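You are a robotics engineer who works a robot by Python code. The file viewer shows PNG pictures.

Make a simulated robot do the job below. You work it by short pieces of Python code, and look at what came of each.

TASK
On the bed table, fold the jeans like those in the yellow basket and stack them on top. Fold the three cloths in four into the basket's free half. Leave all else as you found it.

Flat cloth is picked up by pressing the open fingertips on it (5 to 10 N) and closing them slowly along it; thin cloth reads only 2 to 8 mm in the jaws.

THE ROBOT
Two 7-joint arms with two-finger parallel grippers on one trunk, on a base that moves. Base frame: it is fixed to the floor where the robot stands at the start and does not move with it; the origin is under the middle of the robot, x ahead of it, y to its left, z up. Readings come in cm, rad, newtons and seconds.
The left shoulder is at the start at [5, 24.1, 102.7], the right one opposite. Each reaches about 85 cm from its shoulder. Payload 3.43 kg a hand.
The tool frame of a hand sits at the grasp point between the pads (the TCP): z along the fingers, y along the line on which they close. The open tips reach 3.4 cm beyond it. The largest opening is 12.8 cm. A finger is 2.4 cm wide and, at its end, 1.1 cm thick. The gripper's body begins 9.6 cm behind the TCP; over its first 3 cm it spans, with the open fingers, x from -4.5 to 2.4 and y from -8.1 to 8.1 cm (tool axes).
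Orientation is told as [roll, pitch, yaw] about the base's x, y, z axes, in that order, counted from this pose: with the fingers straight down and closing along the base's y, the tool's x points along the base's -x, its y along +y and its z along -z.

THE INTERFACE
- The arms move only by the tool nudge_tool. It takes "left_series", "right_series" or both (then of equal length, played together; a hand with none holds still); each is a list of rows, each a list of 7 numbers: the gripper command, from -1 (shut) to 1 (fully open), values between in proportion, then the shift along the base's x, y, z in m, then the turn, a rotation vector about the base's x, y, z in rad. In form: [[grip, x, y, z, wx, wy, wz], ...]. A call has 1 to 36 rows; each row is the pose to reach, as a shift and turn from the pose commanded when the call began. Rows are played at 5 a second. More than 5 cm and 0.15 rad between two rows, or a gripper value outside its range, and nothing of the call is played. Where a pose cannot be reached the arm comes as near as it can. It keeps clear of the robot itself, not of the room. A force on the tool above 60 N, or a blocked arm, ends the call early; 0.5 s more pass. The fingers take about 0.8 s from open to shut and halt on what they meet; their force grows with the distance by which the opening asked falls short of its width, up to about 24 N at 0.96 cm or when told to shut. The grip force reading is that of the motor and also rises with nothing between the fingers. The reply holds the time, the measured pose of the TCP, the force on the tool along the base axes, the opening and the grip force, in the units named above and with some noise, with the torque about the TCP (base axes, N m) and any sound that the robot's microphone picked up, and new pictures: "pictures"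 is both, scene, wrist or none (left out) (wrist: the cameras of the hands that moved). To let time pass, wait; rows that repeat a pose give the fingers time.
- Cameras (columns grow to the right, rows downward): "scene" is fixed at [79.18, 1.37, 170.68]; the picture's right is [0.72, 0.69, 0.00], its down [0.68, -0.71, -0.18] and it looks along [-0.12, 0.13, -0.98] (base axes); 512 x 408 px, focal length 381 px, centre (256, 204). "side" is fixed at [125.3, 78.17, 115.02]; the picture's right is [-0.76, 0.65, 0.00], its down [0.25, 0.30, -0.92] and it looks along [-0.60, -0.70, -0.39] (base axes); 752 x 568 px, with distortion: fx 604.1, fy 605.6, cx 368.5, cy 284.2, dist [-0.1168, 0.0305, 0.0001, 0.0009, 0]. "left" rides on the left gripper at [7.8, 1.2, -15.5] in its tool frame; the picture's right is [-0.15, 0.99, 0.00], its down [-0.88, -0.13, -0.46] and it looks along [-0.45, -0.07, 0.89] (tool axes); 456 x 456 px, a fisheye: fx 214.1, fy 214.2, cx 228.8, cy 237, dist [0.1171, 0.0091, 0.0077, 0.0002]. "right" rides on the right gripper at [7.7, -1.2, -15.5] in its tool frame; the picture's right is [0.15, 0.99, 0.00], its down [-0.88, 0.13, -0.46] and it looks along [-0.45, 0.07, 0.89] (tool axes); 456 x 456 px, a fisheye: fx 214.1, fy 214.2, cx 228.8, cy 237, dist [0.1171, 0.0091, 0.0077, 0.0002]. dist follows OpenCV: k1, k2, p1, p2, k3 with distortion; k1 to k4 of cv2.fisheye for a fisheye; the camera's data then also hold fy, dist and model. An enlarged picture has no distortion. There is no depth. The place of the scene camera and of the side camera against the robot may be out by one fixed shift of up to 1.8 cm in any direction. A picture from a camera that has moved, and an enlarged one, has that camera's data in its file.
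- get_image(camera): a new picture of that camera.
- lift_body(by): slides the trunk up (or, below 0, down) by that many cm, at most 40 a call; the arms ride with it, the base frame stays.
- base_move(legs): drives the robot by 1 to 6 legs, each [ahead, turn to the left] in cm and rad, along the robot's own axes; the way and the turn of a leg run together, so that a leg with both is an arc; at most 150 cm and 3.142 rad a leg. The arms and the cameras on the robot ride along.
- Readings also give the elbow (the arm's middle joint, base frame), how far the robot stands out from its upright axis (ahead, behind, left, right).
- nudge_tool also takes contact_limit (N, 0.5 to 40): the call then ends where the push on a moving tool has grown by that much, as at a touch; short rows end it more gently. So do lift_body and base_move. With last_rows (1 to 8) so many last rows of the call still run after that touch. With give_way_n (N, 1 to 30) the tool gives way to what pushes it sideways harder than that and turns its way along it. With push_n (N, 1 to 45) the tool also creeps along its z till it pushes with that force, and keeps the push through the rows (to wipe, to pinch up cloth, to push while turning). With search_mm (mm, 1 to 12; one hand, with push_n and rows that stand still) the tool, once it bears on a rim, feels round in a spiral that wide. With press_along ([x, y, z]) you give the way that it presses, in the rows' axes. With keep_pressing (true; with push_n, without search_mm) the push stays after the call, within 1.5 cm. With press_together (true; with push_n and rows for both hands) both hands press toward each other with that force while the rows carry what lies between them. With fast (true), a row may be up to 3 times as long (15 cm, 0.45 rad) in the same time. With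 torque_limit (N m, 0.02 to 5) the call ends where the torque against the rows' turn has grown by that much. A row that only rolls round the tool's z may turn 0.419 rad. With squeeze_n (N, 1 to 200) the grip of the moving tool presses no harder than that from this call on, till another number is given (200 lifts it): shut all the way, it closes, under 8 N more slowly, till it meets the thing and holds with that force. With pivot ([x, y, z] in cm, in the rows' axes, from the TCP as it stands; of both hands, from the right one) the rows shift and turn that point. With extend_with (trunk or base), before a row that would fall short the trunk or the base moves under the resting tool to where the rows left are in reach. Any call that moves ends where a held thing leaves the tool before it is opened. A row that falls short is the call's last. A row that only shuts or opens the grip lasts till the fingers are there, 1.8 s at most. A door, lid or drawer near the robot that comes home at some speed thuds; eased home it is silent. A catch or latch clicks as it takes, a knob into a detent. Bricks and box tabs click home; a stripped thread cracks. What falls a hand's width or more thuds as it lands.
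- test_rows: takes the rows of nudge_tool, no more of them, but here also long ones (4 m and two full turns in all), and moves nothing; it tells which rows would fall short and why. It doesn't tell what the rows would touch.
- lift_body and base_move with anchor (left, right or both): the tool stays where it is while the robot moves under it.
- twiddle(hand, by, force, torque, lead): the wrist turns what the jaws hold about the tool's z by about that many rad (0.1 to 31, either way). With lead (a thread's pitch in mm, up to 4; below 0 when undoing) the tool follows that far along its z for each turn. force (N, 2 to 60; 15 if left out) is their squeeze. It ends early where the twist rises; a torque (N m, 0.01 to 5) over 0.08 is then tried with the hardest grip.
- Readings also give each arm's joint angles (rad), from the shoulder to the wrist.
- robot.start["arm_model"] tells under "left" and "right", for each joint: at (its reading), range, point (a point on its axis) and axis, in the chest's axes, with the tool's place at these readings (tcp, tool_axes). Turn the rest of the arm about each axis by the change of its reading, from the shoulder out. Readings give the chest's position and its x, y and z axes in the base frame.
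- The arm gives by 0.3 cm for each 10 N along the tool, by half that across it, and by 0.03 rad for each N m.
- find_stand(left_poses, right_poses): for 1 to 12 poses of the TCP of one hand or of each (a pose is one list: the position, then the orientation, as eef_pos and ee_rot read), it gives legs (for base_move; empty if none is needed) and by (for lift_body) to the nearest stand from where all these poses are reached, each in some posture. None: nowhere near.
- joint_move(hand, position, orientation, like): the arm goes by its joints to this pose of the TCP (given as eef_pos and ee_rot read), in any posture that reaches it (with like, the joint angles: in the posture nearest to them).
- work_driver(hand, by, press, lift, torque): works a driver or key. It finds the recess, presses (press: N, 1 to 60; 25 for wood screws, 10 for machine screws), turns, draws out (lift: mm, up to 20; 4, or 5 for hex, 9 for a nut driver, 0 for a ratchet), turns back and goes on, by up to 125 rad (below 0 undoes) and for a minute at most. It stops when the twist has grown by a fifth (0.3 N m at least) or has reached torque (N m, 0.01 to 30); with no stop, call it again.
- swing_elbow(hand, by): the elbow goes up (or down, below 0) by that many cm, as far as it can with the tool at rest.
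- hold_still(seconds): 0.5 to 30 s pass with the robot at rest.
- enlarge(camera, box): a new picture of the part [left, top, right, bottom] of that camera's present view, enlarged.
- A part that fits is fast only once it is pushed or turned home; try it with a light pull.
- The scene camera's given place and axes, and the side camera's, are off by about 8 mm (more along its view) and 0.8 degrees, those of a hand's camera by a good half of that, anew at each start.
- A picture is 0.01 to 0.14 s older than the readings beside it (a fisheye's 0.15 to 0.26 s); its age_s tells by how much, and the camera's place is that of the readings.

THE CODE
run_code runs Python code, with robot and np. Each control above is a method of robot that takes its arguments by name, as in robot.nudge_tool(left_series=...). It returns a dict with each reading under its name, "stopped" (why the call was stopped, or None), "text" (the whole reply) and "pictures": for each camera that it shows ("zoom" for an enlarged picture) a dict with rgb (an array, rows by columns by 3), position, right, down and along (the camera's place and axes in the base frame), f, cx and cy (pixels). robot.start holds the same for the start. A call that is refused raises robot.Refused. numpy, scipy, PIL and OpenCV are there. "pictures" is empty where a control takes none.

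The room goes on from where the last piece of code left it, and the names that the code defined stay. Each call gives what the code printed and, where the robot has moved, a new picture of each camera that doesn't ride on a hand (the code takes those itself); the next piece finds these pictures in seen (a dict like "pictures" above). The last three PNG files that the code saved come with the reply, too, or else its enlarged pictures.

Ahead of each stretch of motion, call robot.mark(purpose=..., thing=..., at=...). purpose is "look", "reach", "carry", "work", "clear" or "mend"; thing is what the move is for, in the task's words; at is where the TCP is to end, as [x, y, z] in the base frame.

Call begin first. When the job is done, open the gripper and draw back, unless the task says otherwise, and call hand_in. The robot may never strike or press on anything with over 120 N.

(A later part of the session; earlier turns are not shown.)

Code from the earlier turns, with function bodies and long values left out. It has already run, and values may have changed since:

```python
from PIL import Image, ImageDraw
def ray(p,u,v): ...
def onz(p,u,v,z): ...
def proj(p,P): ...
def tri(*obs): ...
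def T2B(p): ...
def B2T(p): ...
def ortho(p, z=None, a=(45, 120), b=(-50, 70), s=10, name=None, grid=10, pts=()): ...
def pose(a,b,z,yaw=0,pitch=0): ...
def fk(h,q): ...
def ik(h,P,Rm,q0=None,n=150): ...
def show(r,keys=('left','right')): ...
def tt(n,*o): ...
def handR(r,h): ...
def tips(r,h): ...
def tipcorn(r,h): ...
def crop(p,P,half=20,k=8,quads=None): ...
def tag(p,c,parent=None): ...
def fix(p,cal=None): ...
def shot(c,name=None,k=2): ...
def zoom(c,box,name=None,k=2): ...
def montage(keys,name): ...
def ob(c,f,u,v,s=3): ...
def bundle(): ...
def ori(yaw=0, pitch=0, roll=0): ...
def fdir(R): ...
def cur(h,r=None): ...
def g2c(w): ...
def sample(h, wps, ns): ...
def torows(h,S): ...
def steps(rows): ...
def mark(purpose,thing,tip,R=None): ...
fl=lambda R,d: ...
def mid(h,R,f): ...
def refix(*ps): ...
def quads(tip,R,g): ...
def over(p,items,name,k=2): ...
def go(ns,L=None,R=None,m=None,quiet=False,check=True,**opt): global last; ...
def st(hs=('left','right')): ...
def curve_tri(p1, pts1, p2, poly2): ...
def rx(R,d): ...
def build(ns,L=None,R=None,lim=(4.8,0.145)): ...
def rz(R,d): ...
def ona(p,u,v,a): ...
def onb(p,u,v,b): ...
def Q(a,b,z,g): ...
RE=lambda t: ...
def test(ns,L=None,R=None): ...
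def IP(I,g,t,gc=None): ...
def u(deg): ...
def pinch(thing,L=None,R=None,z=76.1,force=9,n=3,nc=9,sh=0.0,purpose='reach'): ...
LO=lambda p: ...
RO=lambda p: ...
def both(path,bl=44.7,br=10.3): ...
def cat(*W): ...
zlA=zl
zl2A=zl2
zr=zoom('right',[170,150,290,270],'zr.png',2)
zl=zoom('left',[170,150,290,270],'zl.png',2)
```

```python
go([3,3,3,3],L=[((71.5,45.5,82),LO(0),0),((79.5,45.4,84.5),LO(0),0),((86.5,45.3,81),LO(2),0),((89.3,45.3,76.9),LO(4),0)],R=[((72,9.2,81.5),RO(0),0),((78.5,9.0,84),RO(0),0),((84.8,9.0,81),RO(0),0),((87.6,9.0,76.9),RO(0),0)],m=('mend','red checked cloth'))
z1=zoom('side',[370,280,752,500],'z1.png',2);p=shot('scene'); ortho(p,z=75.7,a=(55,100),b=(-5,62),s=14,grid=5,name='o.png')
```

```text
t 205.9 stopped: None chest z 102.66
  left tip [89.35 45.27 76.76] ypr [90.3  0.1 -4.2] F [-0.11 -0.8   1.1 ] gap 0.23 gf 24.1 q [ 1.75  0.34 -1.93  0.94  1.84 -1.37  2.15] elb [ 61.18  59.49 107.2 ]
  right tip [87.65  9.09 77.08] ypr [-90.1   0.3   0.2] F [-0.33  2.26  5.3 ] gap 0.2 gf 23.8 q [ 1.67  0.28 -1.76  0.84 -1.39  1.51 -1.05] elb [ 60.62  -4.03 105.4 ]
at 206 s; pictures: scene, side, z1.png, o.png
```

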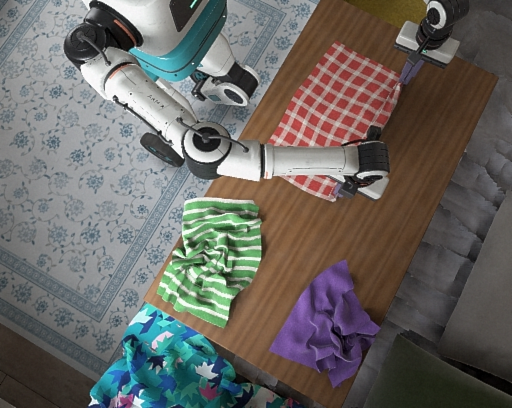

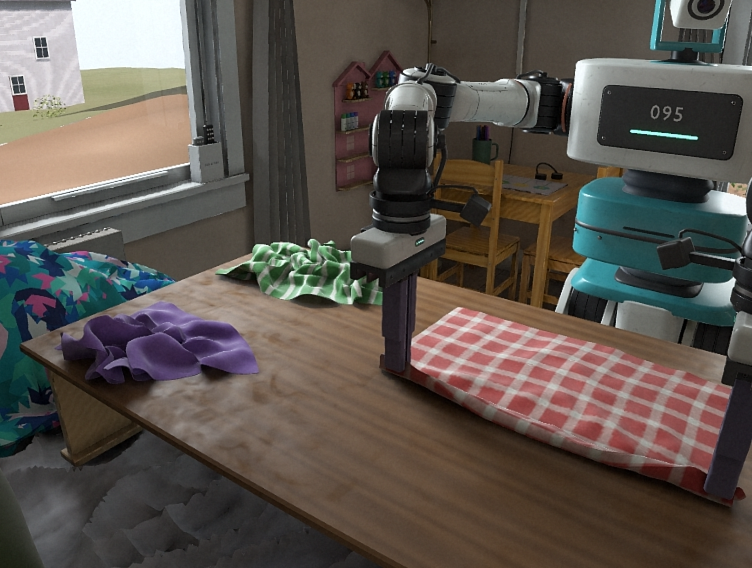

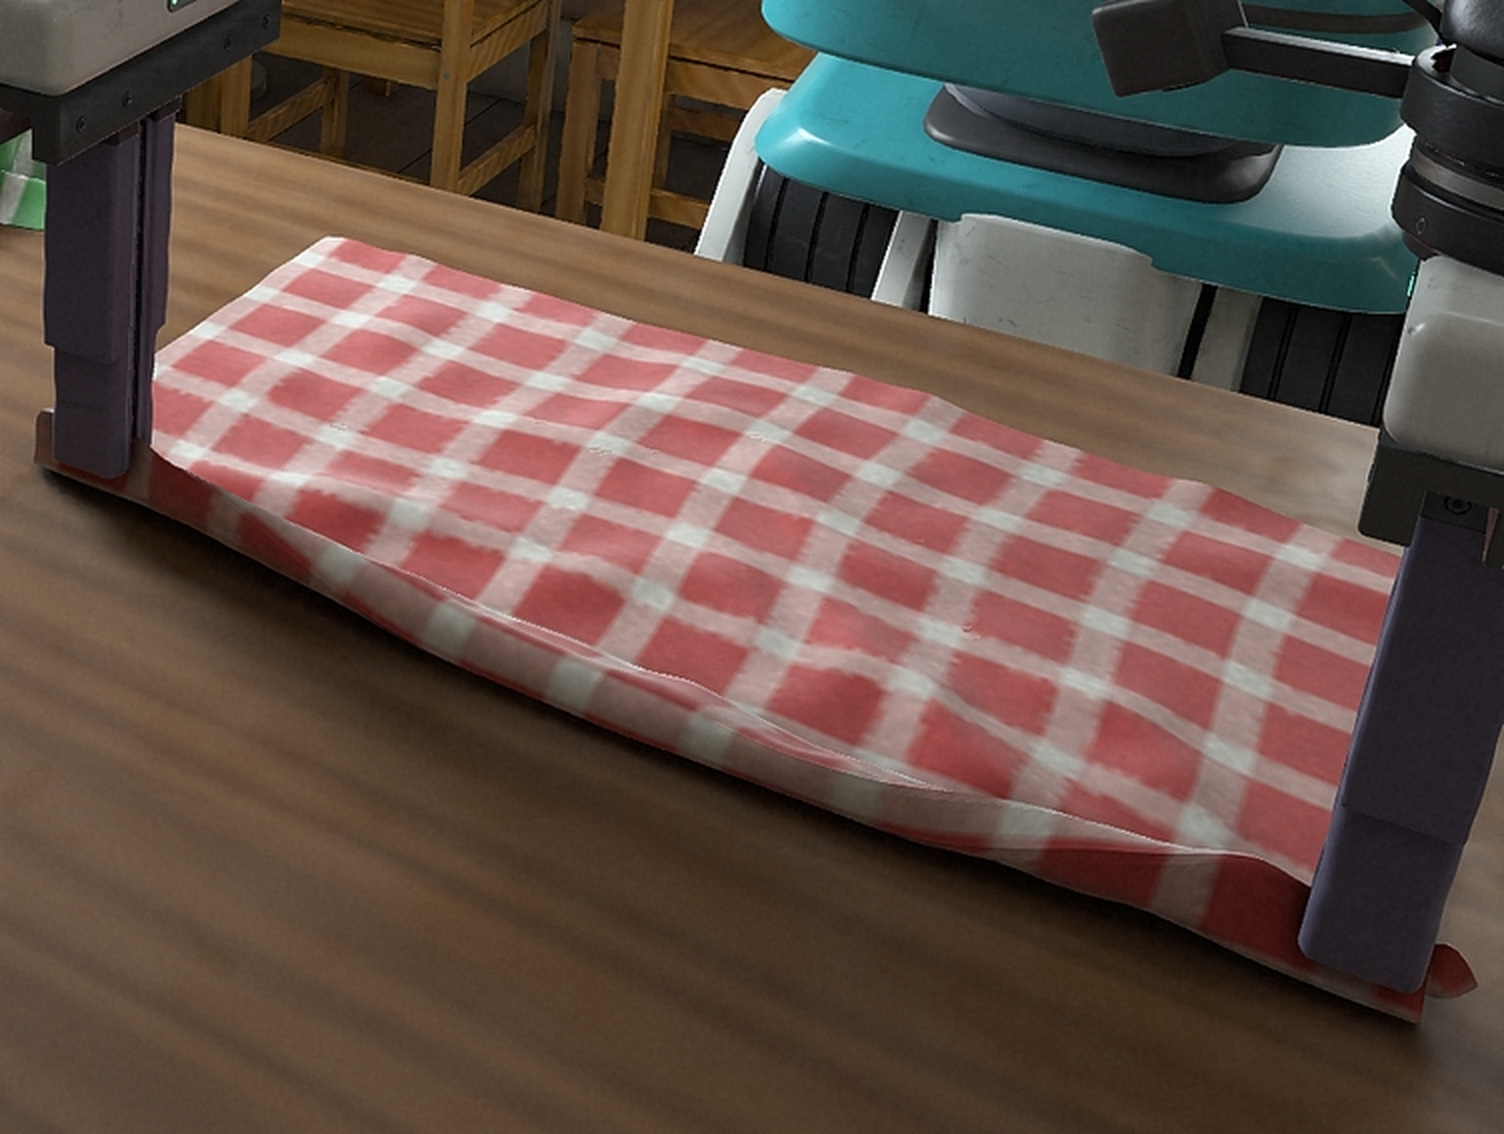

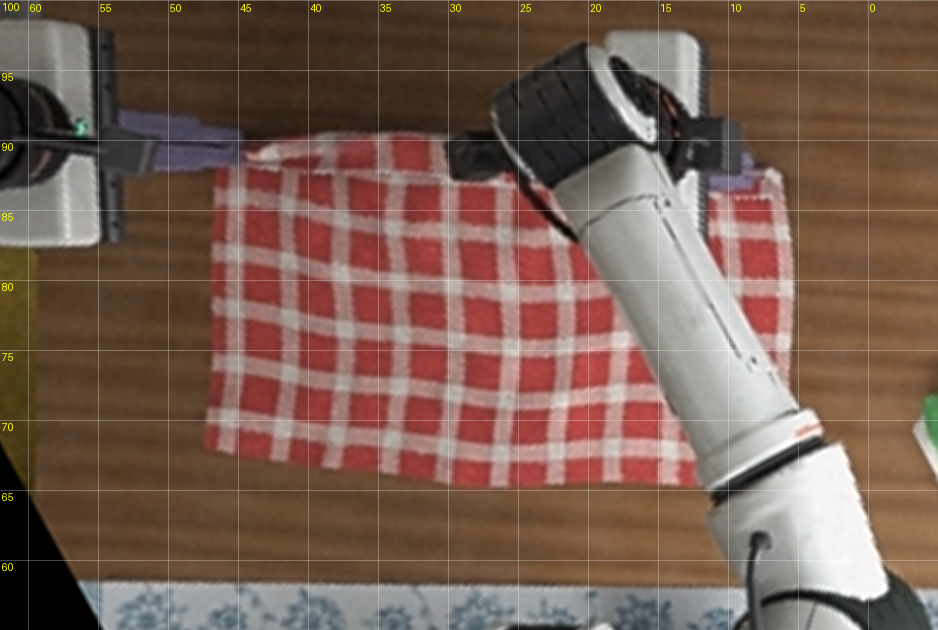

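```python
go([3,2],L=[((89.3,45.3,77.4),LO(4),4),((89.3,45.2,81.5),LO(3),4)],R=[((87.9,9.0,77.6),RO(1),4),((88,8.8,81.5),RO(1),4)],m=('clear','red checked cloth'),quiet=True)
go([3],L=[((83,44.8,81),ori(86),4)],R=[((80.5,8,81),ori(-90),4)],m=('reach','red checked cloth'))
z1=zoom('side',[350,280,752,530],'z1.png',2);l=shot('left');r=shot('right')
A=ortho(l,z=75.7,a=(60,102),b=(22,55),s=18,grid=5);B=ortho(r,z=75.7,a=(60,102),b=(0,33),s=18,grid=5)
im=Image.new('RGB',(A.width+B.width,A.height));im.paste(A,(0,0));im.paste(B,(A.width,0));im.save('o.png')
```

```text
t 208.3 stopped: None chest z 102.66
  left tip [82.99 44.88 80.97] ypr [86.1 -0.1 -0.3] F [ 0.24 -1.41  0.8 ] gap 4.03 gf 0.0 q [ 1.86  0.47 -1.91  1.24  1.88 -1.47  2.23] elb [ 59.21  63.33 110.3 ]
  right tip [80.45  8.02 80.97] ypr [-90.1   0.    0.4] F [0.39 0.31 0.5 ] gap 4.0 gf 0.1 q [ 1.8   0.53 -1.78  1.35 -1.36  1.53 -0.8 ] elb [ 57.3  -11.42 108.7 ]
at 208 s; pictures: scene, side, z1.png, o.png
```

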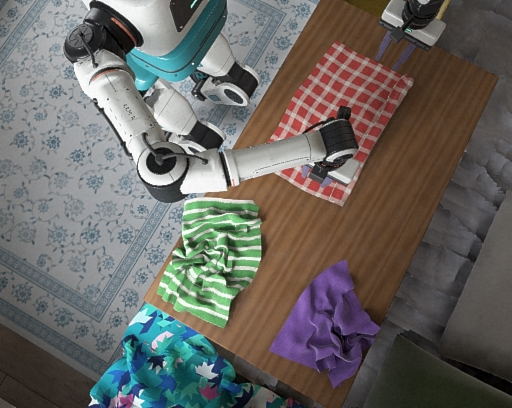

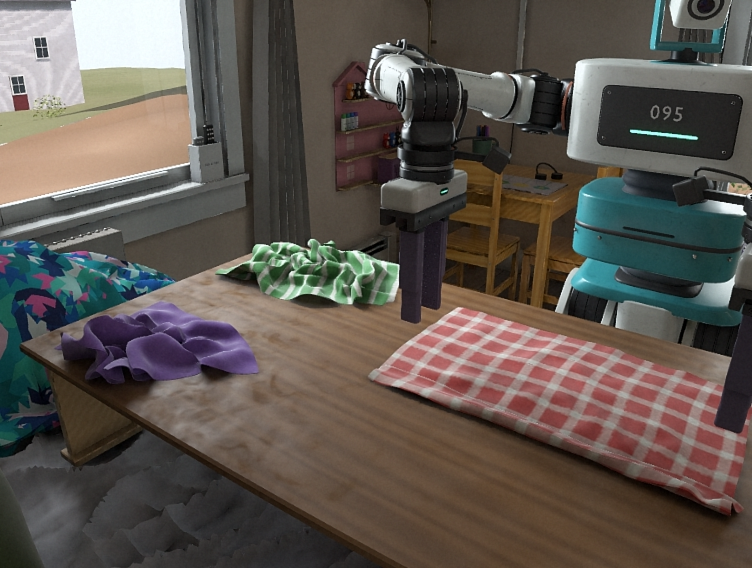

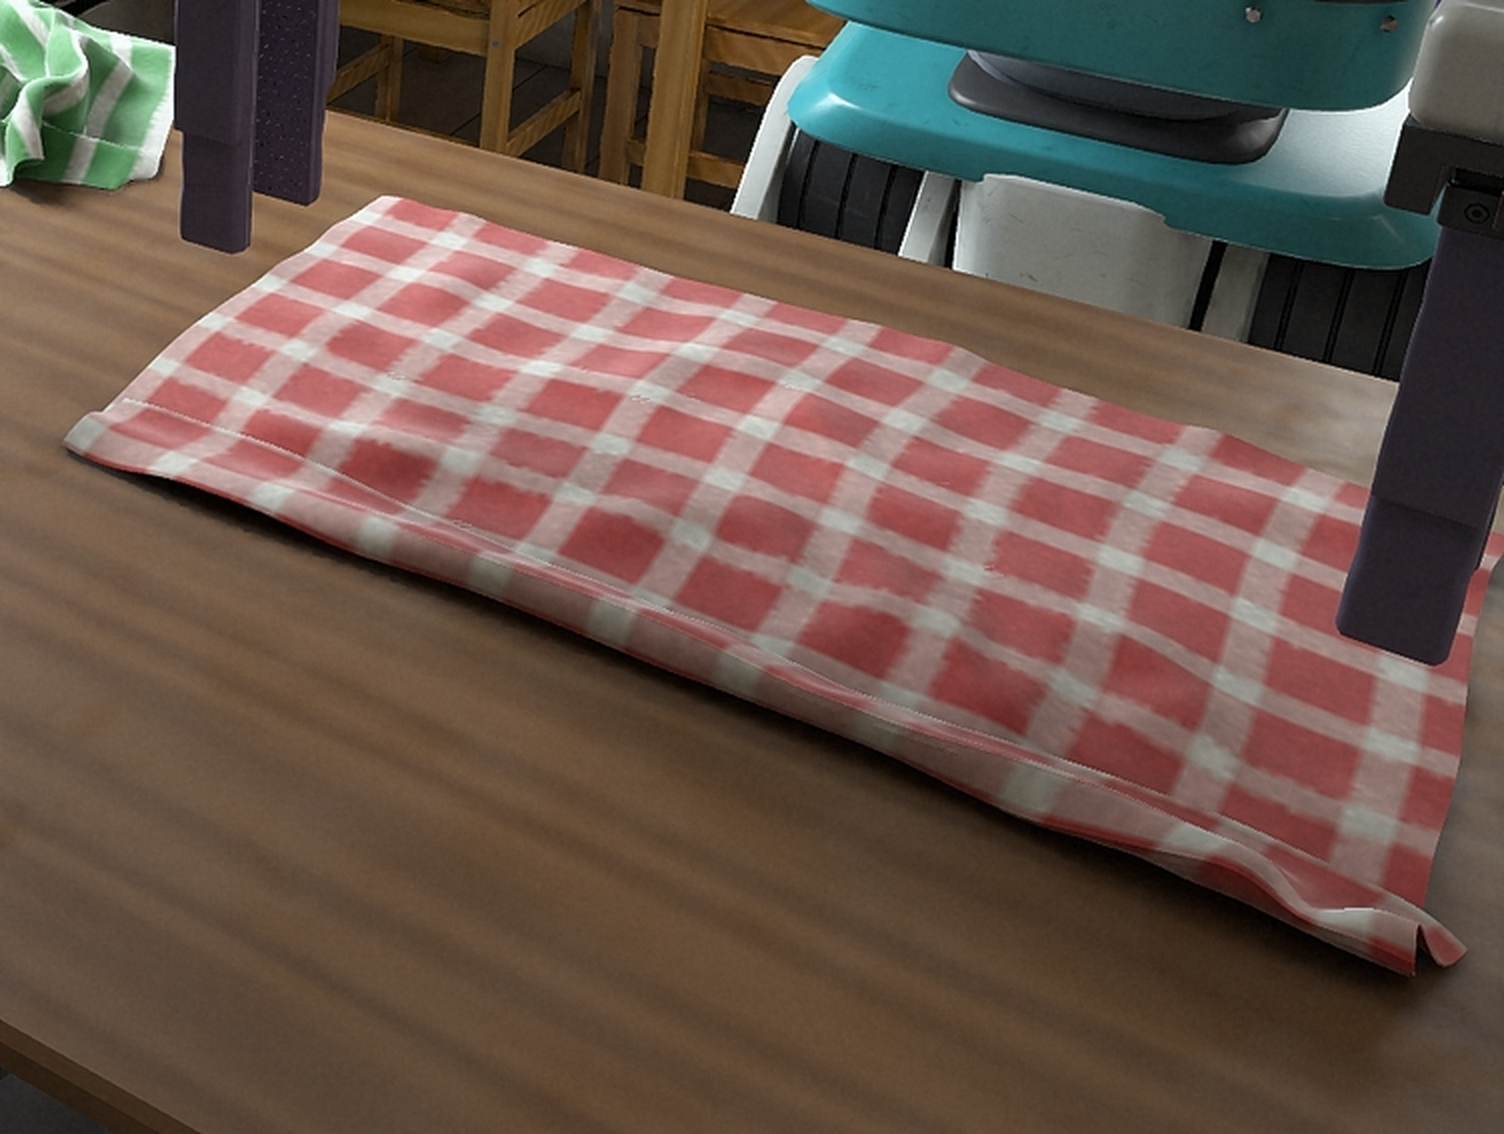

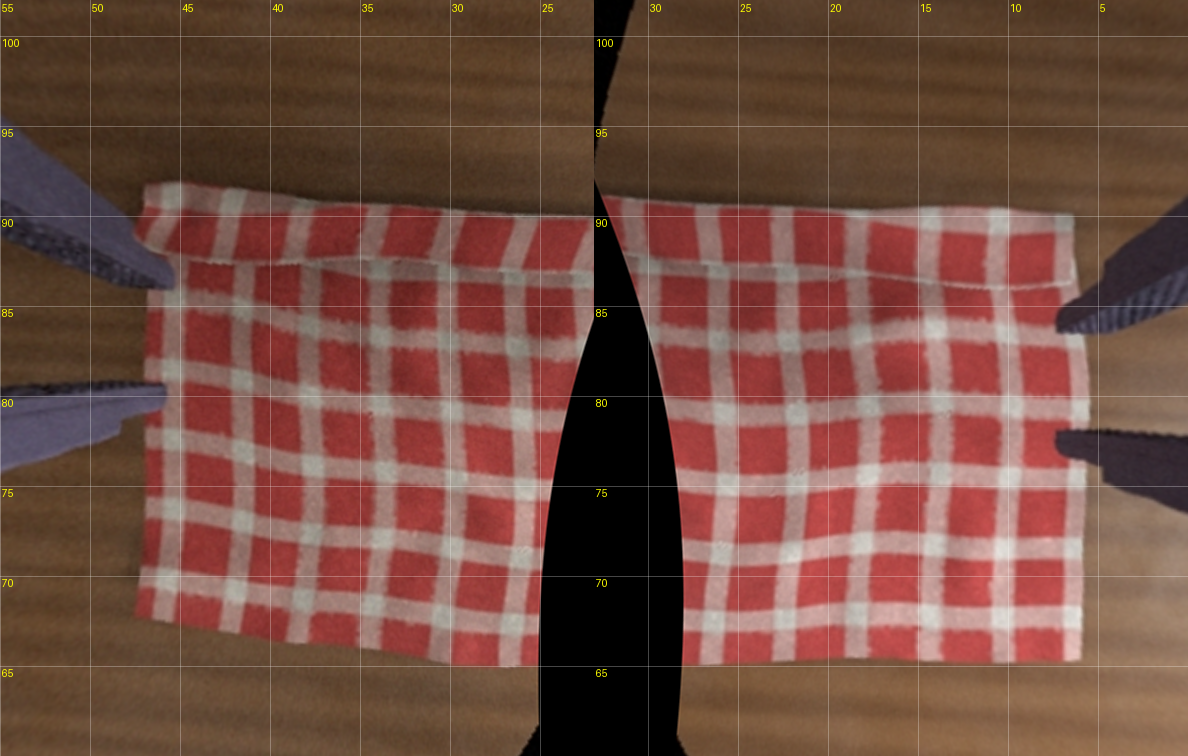

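```python
pinch('red checked cloth',L=(81.95,44.0,LO(0),4.0,u(0)),R=(80.05,8.5,RO(0),4.0,u(0)),nc=8)
l=shot('left');r=shot('right')
def lr(l,r,a=(60,102),bl=(22,55),br=(0,33),z=75.7,s=18,name='o.png'):
    A=ortho(l,z=z,a=a,b=bl,s=s,grid=5);B=ortho(r,z=z,a=a,b=br,s=s,grid=5)
    im=Image.new('RGB',(A.width+B.width,A.height));im.paste(A,(0,0));im.paste(B,(A.width,0));im.save(name)
lr(l,r)
```

```text
t 222.4 stopped: None chest z 102.62
  left tip [82.01 43.94 75.69] ypr [90.2 -0.2  0.2] F [ 1.17 -1.04  8.7 ] gap 0.2 gf 24.0 q [ 1.79  0.47 -1.94  1.29  1.84 -1.37  2.35] elb [ 59.72  63.3  108.1 ]
  right tip [80.12  8.55 75.7 ] ypr [-89.7  -0.1   0.1] F [-0.72  0.4   8.  ] gap 0.2 gf 24.1 q [ 1.71  0.53 -1.8   1.36 -1.42  1.45 -0.79] elb [ 57.77 -11.23 106.1 ]
at 222 s; pictures: scene, side, o.png
```

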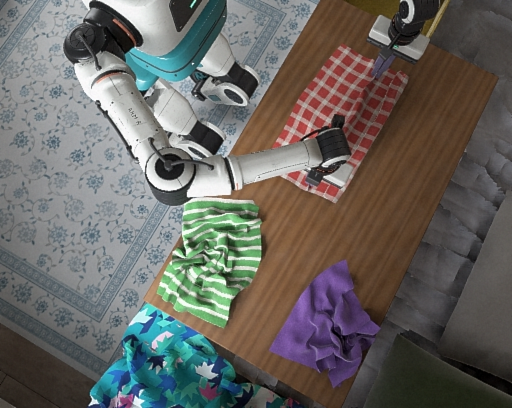

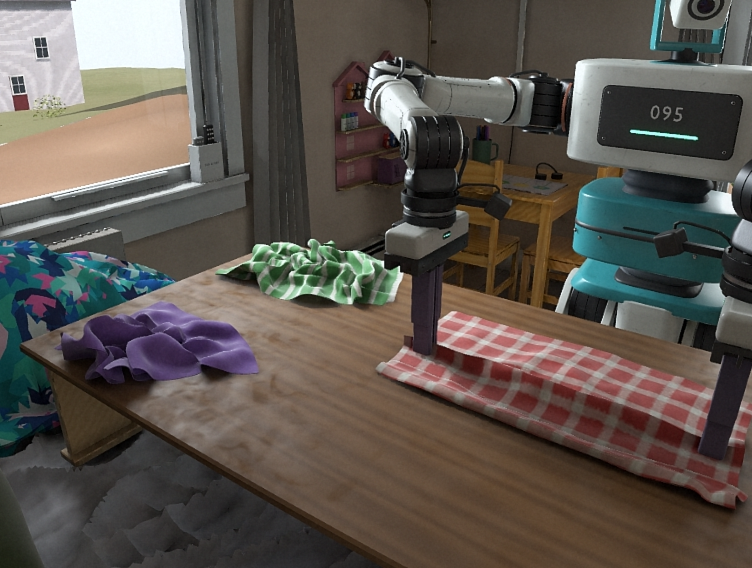

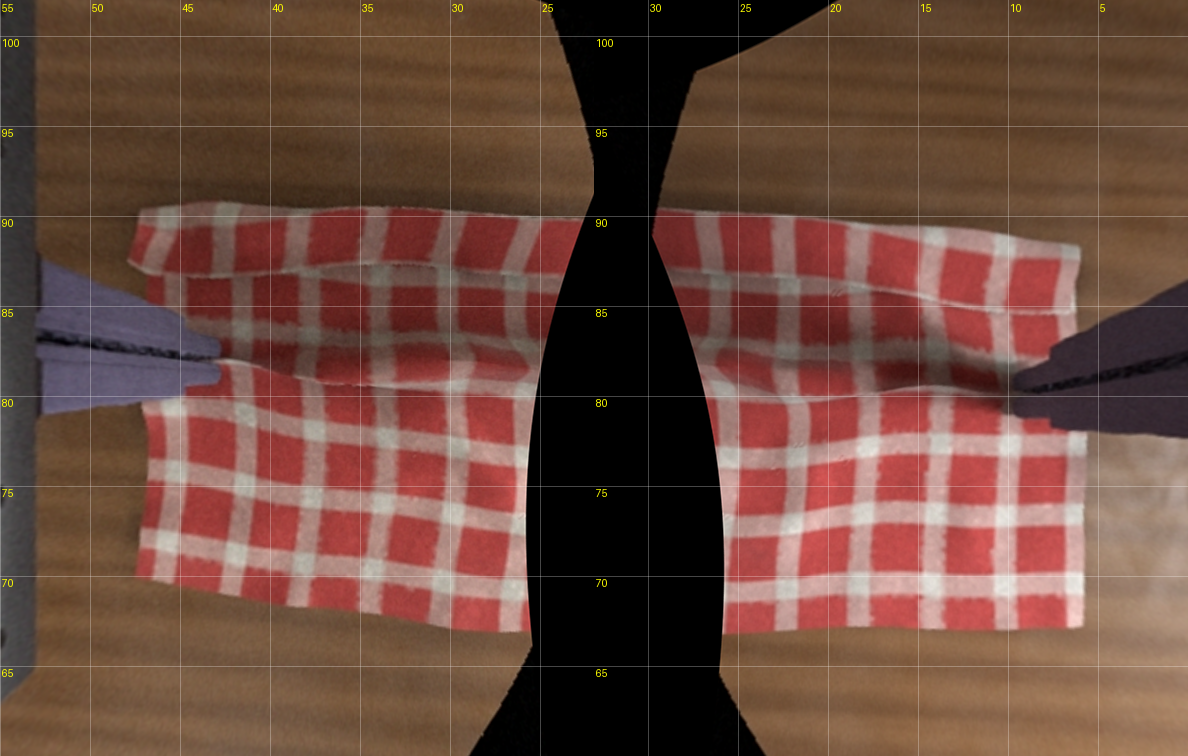

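```python
go([3,5],L=[((82,44.1,81),LO(3),0),((82,44.3,92),LO(10),0)],R=[((80.6,8.4,81),RO(3),0),((82,8.3,92),RO(10),0)],m=('work','red checked cloth'))
z1=zoom('side',[350,170,752,500],'z1.png',2);l=shot('left','l.png');r=shot('right','r.png')
```

```text
t 224.5 stopped: None chest z 102.63
  left tip [81.93 44.29 91.59] ypr [89.8  0.4 -9.6] F [ 0.25 -1.    1.  ] gap 0.2 gf 24.0 q [ 2.08  0.54 -1.86  1.41  1.87 -1.52  2.41] elb [ 56.18  65.18 115.6 ]
  right tip [81.96  8.3  91.56] ypr [-90.1   0.1   9.6] F [-2.45  1.69  1.  ] gap 0.2 gf 23.9 q [ 1.96  0.55 -1.68  1.38 -1.39  1.62 -0.77] elb [ 55.76 -11.73 112.8 ]
at 226 s; pictures: scene, side, z1.png, l.png, r.png
```

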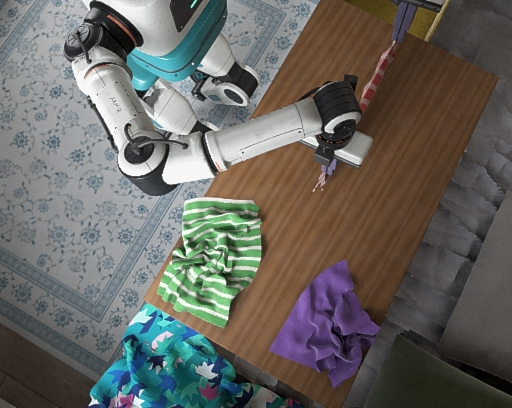

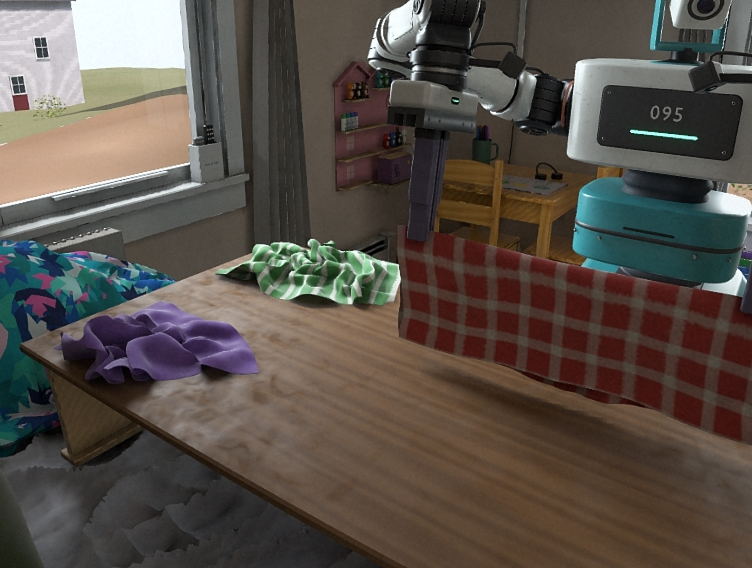

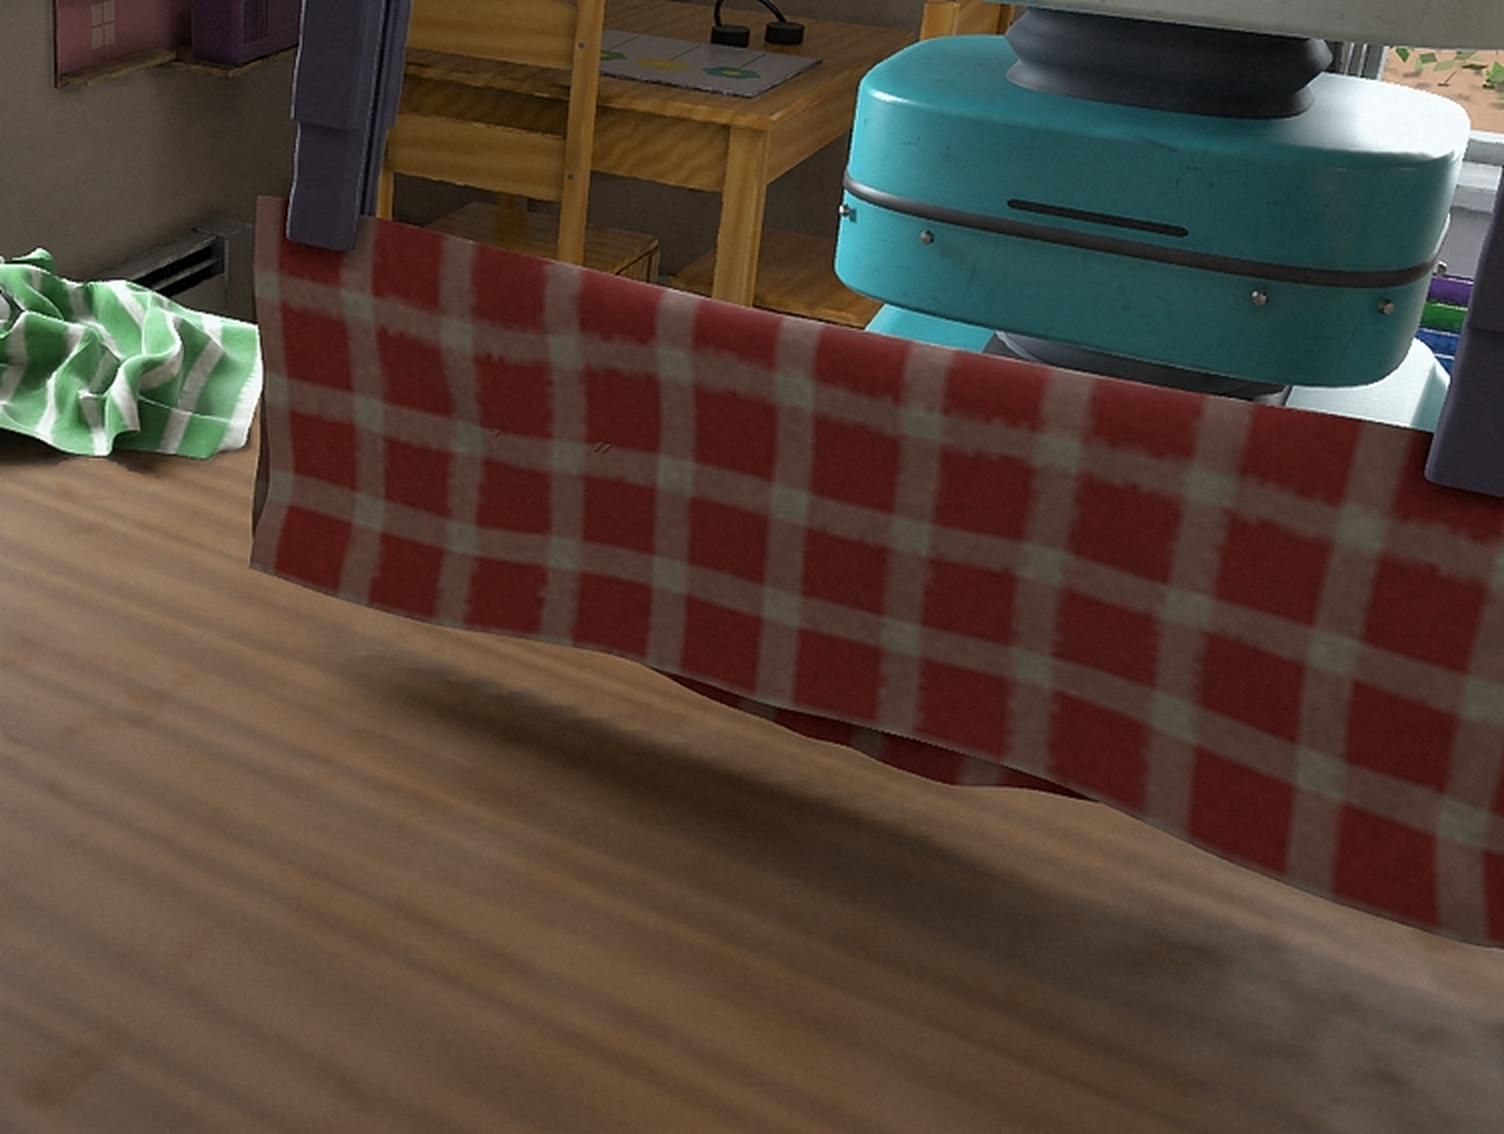

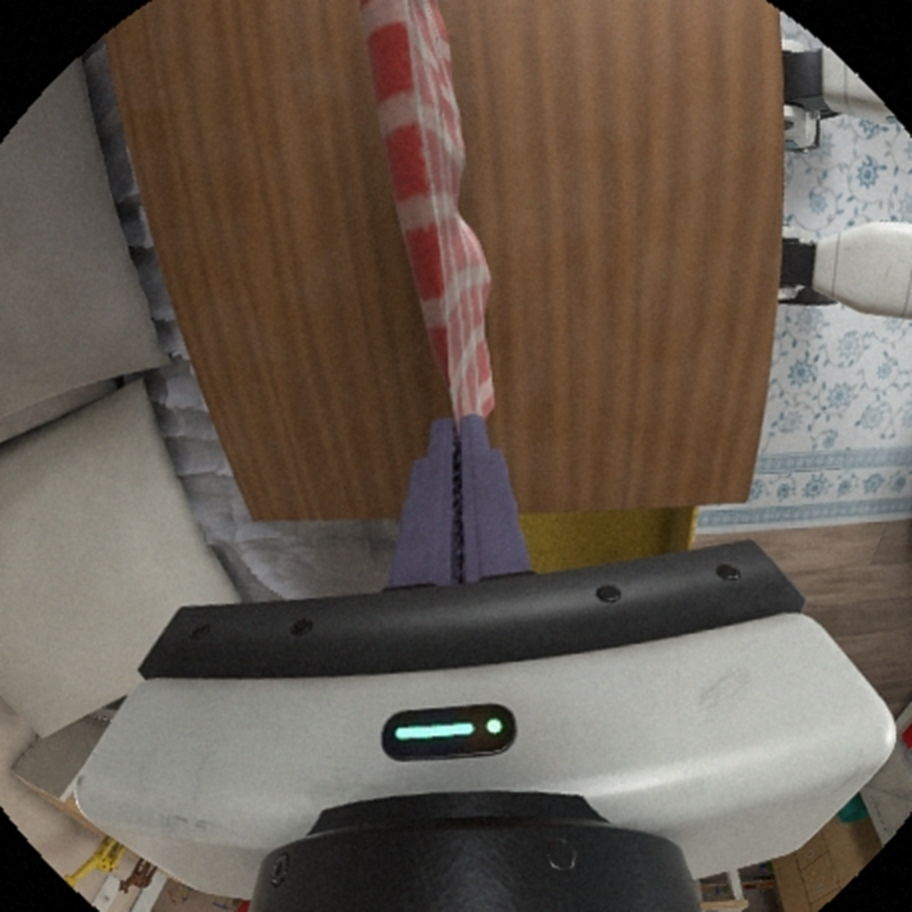

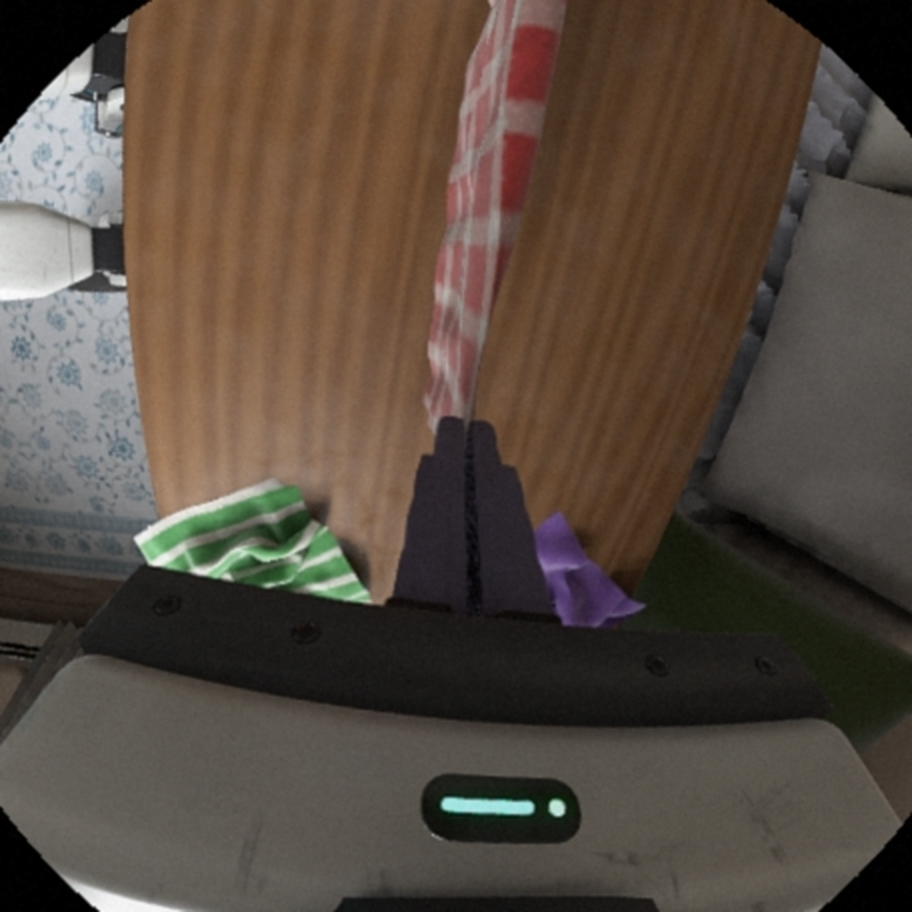

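```python
go([3,4,4],**both([(80.5,88,13,0),(73.5,81.3,21,0),(67.8,76.9,27,0)],44.3,8.3),m=('work','red checked cloth'),quiet=True)
go([3,3],**both([(68.8,77.5,27,2.6),(66.6,81,25,3.5)],44.3,8.3),m=('clear','red checked cloth'))
z1=zoom('side',[380,270,752,480],'z1.png',2);l=shot('left');r=shot('right');lr(l,r,a=(56,90))
```

```text
t 230.3 stopped: None chest z 102.64
  left tip [66.57 44.32 80.96] ypr [ 89.8  -0.2 -25. ] F [ 1.2  -0.53  0.1 ] gap 3.54 gf 0.0 q [ 1.29  0.86 -1.15  2.44  1.15 -1.81  3.02] elb [52.97 73.29 97.4 ]
  right tip [66.61  8.26 81.01] ypr [-89.8   0.3  25.4] F [-1.49  0.61 -0.1 ] gap 3.54 gf 0.1 q [ 1.91  0.93 -1.81  2.42 -1.86  1.4  -0.07] elb [ 49.06 -20.91 108.9 ]
at 230 s; pictures: scene, side, z1.png, o.png
```

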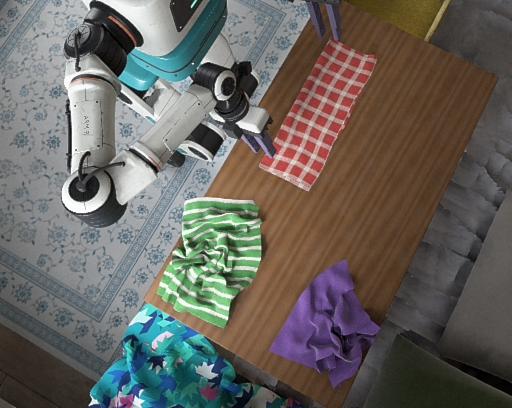

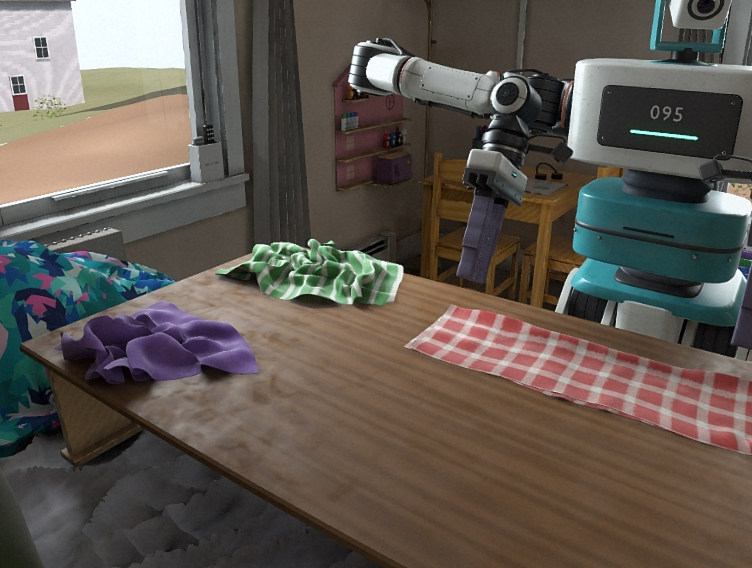

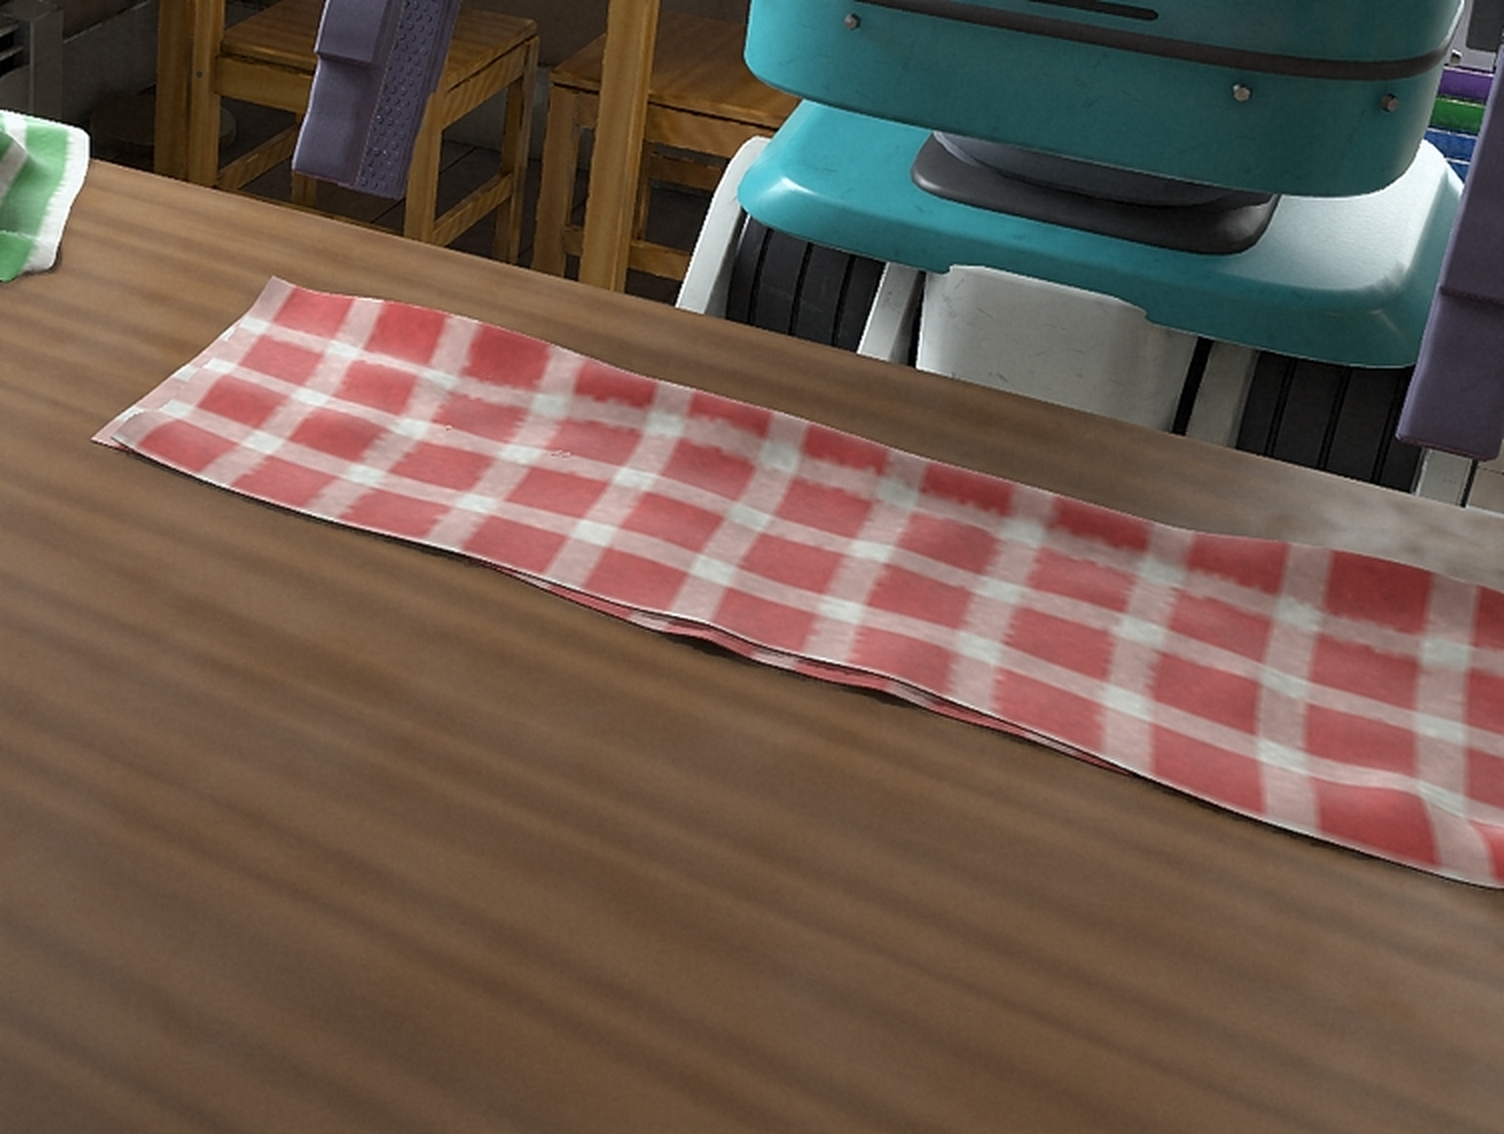

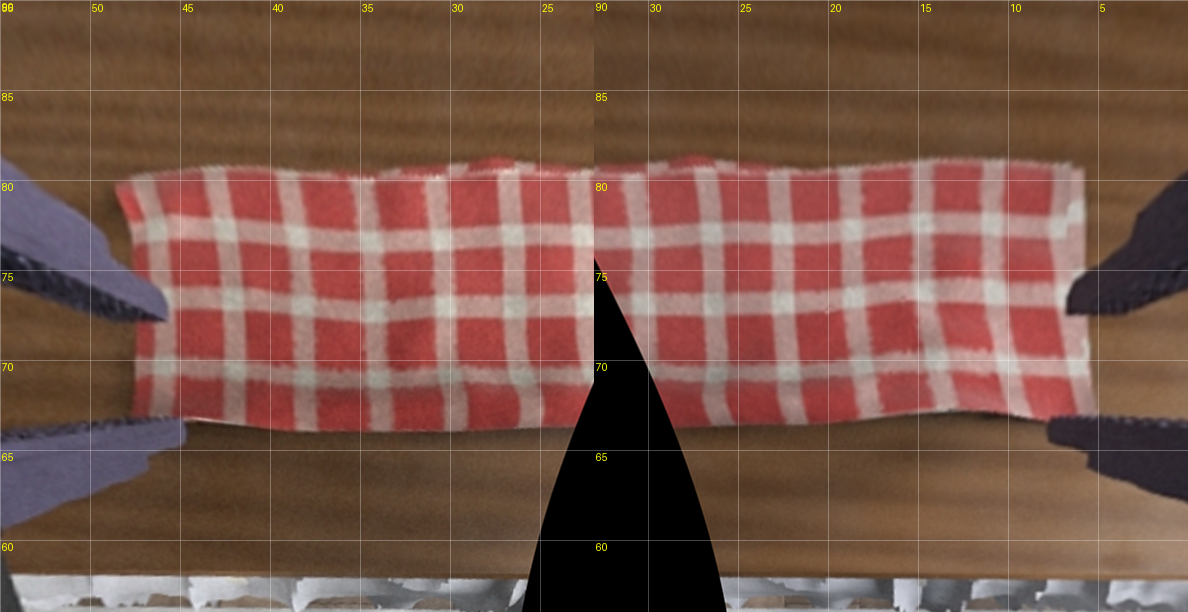

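```python
zg=zoom('scene',[140,185,285,335],'zg.png',2); ortho(zg,z=76,a=(50,85),b=(-40,2),s=22,grid=5,name='o.png'); zs=zoom('side',[205,220,415,320],'z1.png',2)
```

```text
at 230 s; pictures: zg.png, o.png, z1.png
```

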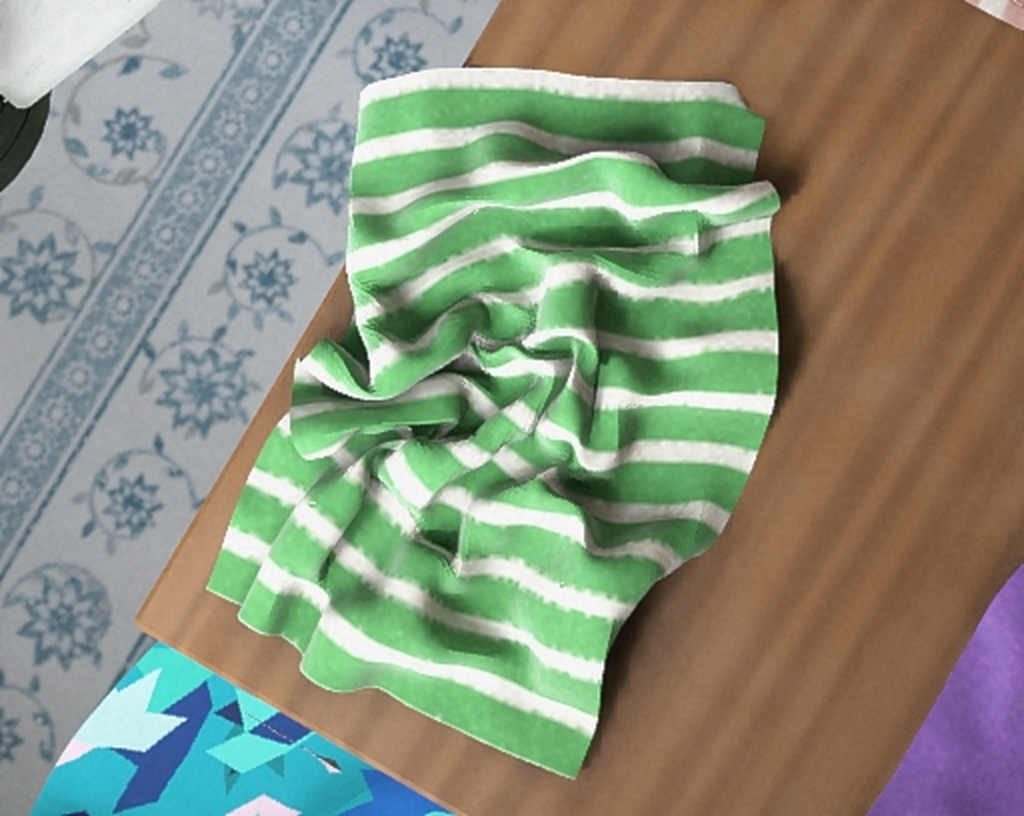

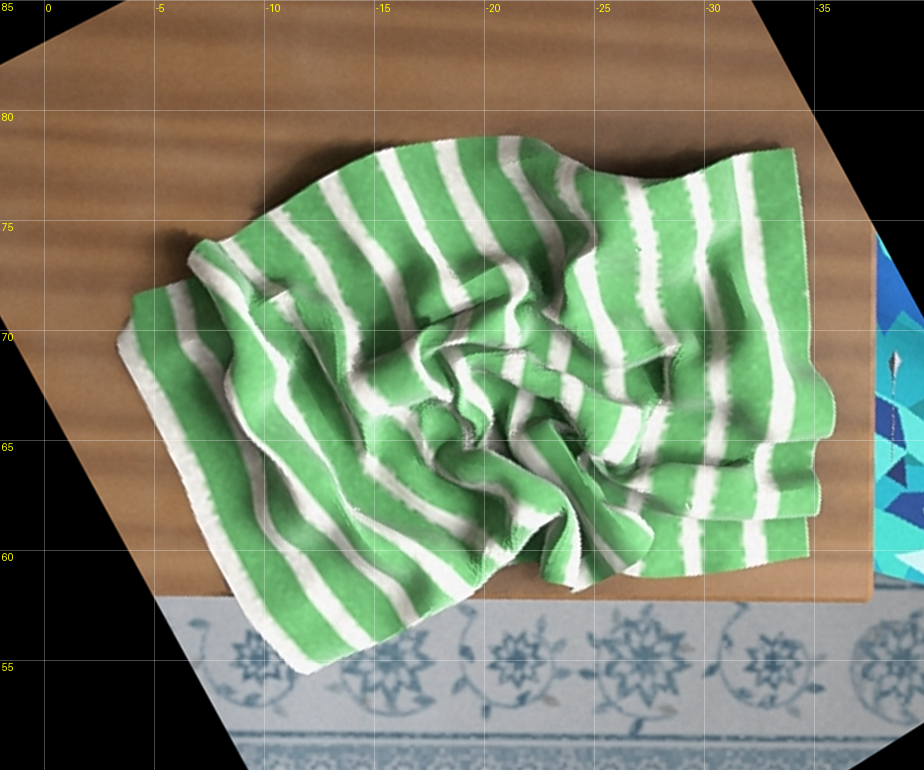

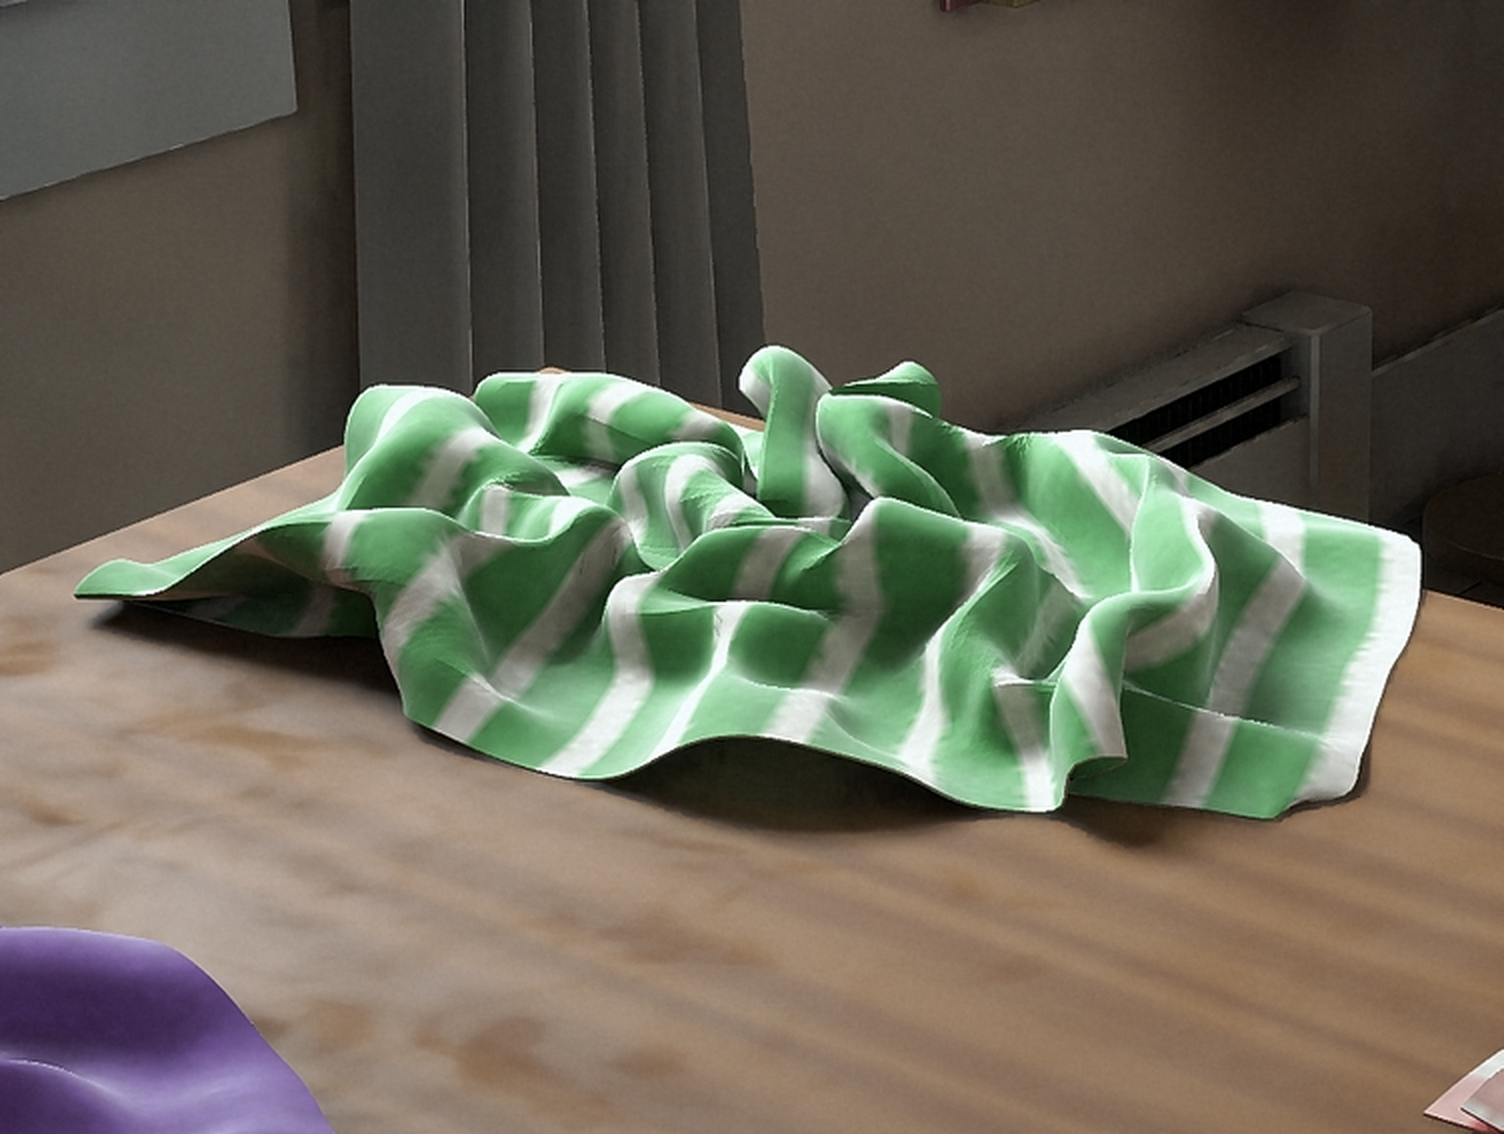

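```python
go([6,6],L=[((70,35,82.5),mid('left',ori(0),.5),5),((73.6,26.7,79.5),ori(0),5)],R=[((64,-1,84),RO(10),1.5),((61,-9,84),RO(0),0)],m=('reach','red checked cloth'),quiet=True)
pinch('red checked cloth',L=(73.6,26.7,ori(0),5.0,u(90)),z=76.05,n=2,nc=9)
z1=zoom('side',[400,270,752,480],'z1.png',2);l=shot('left','l.png')
```

```text
t 238.5 stopped: None chest z 102.54
  left tip [73.61 26.57 75.75] ypr [ 0.1 -0.1 -0.3] F [-1.   -0.25  9.5 ] gap 0.87 gf 19.8 q [ 1.42  0.17 -1.36  1.42  1.4  -1.72  1.24] elb [62.14 54.16 98.3 ]
at 239 s; pictures: scene, side, z1.png, l.png
```

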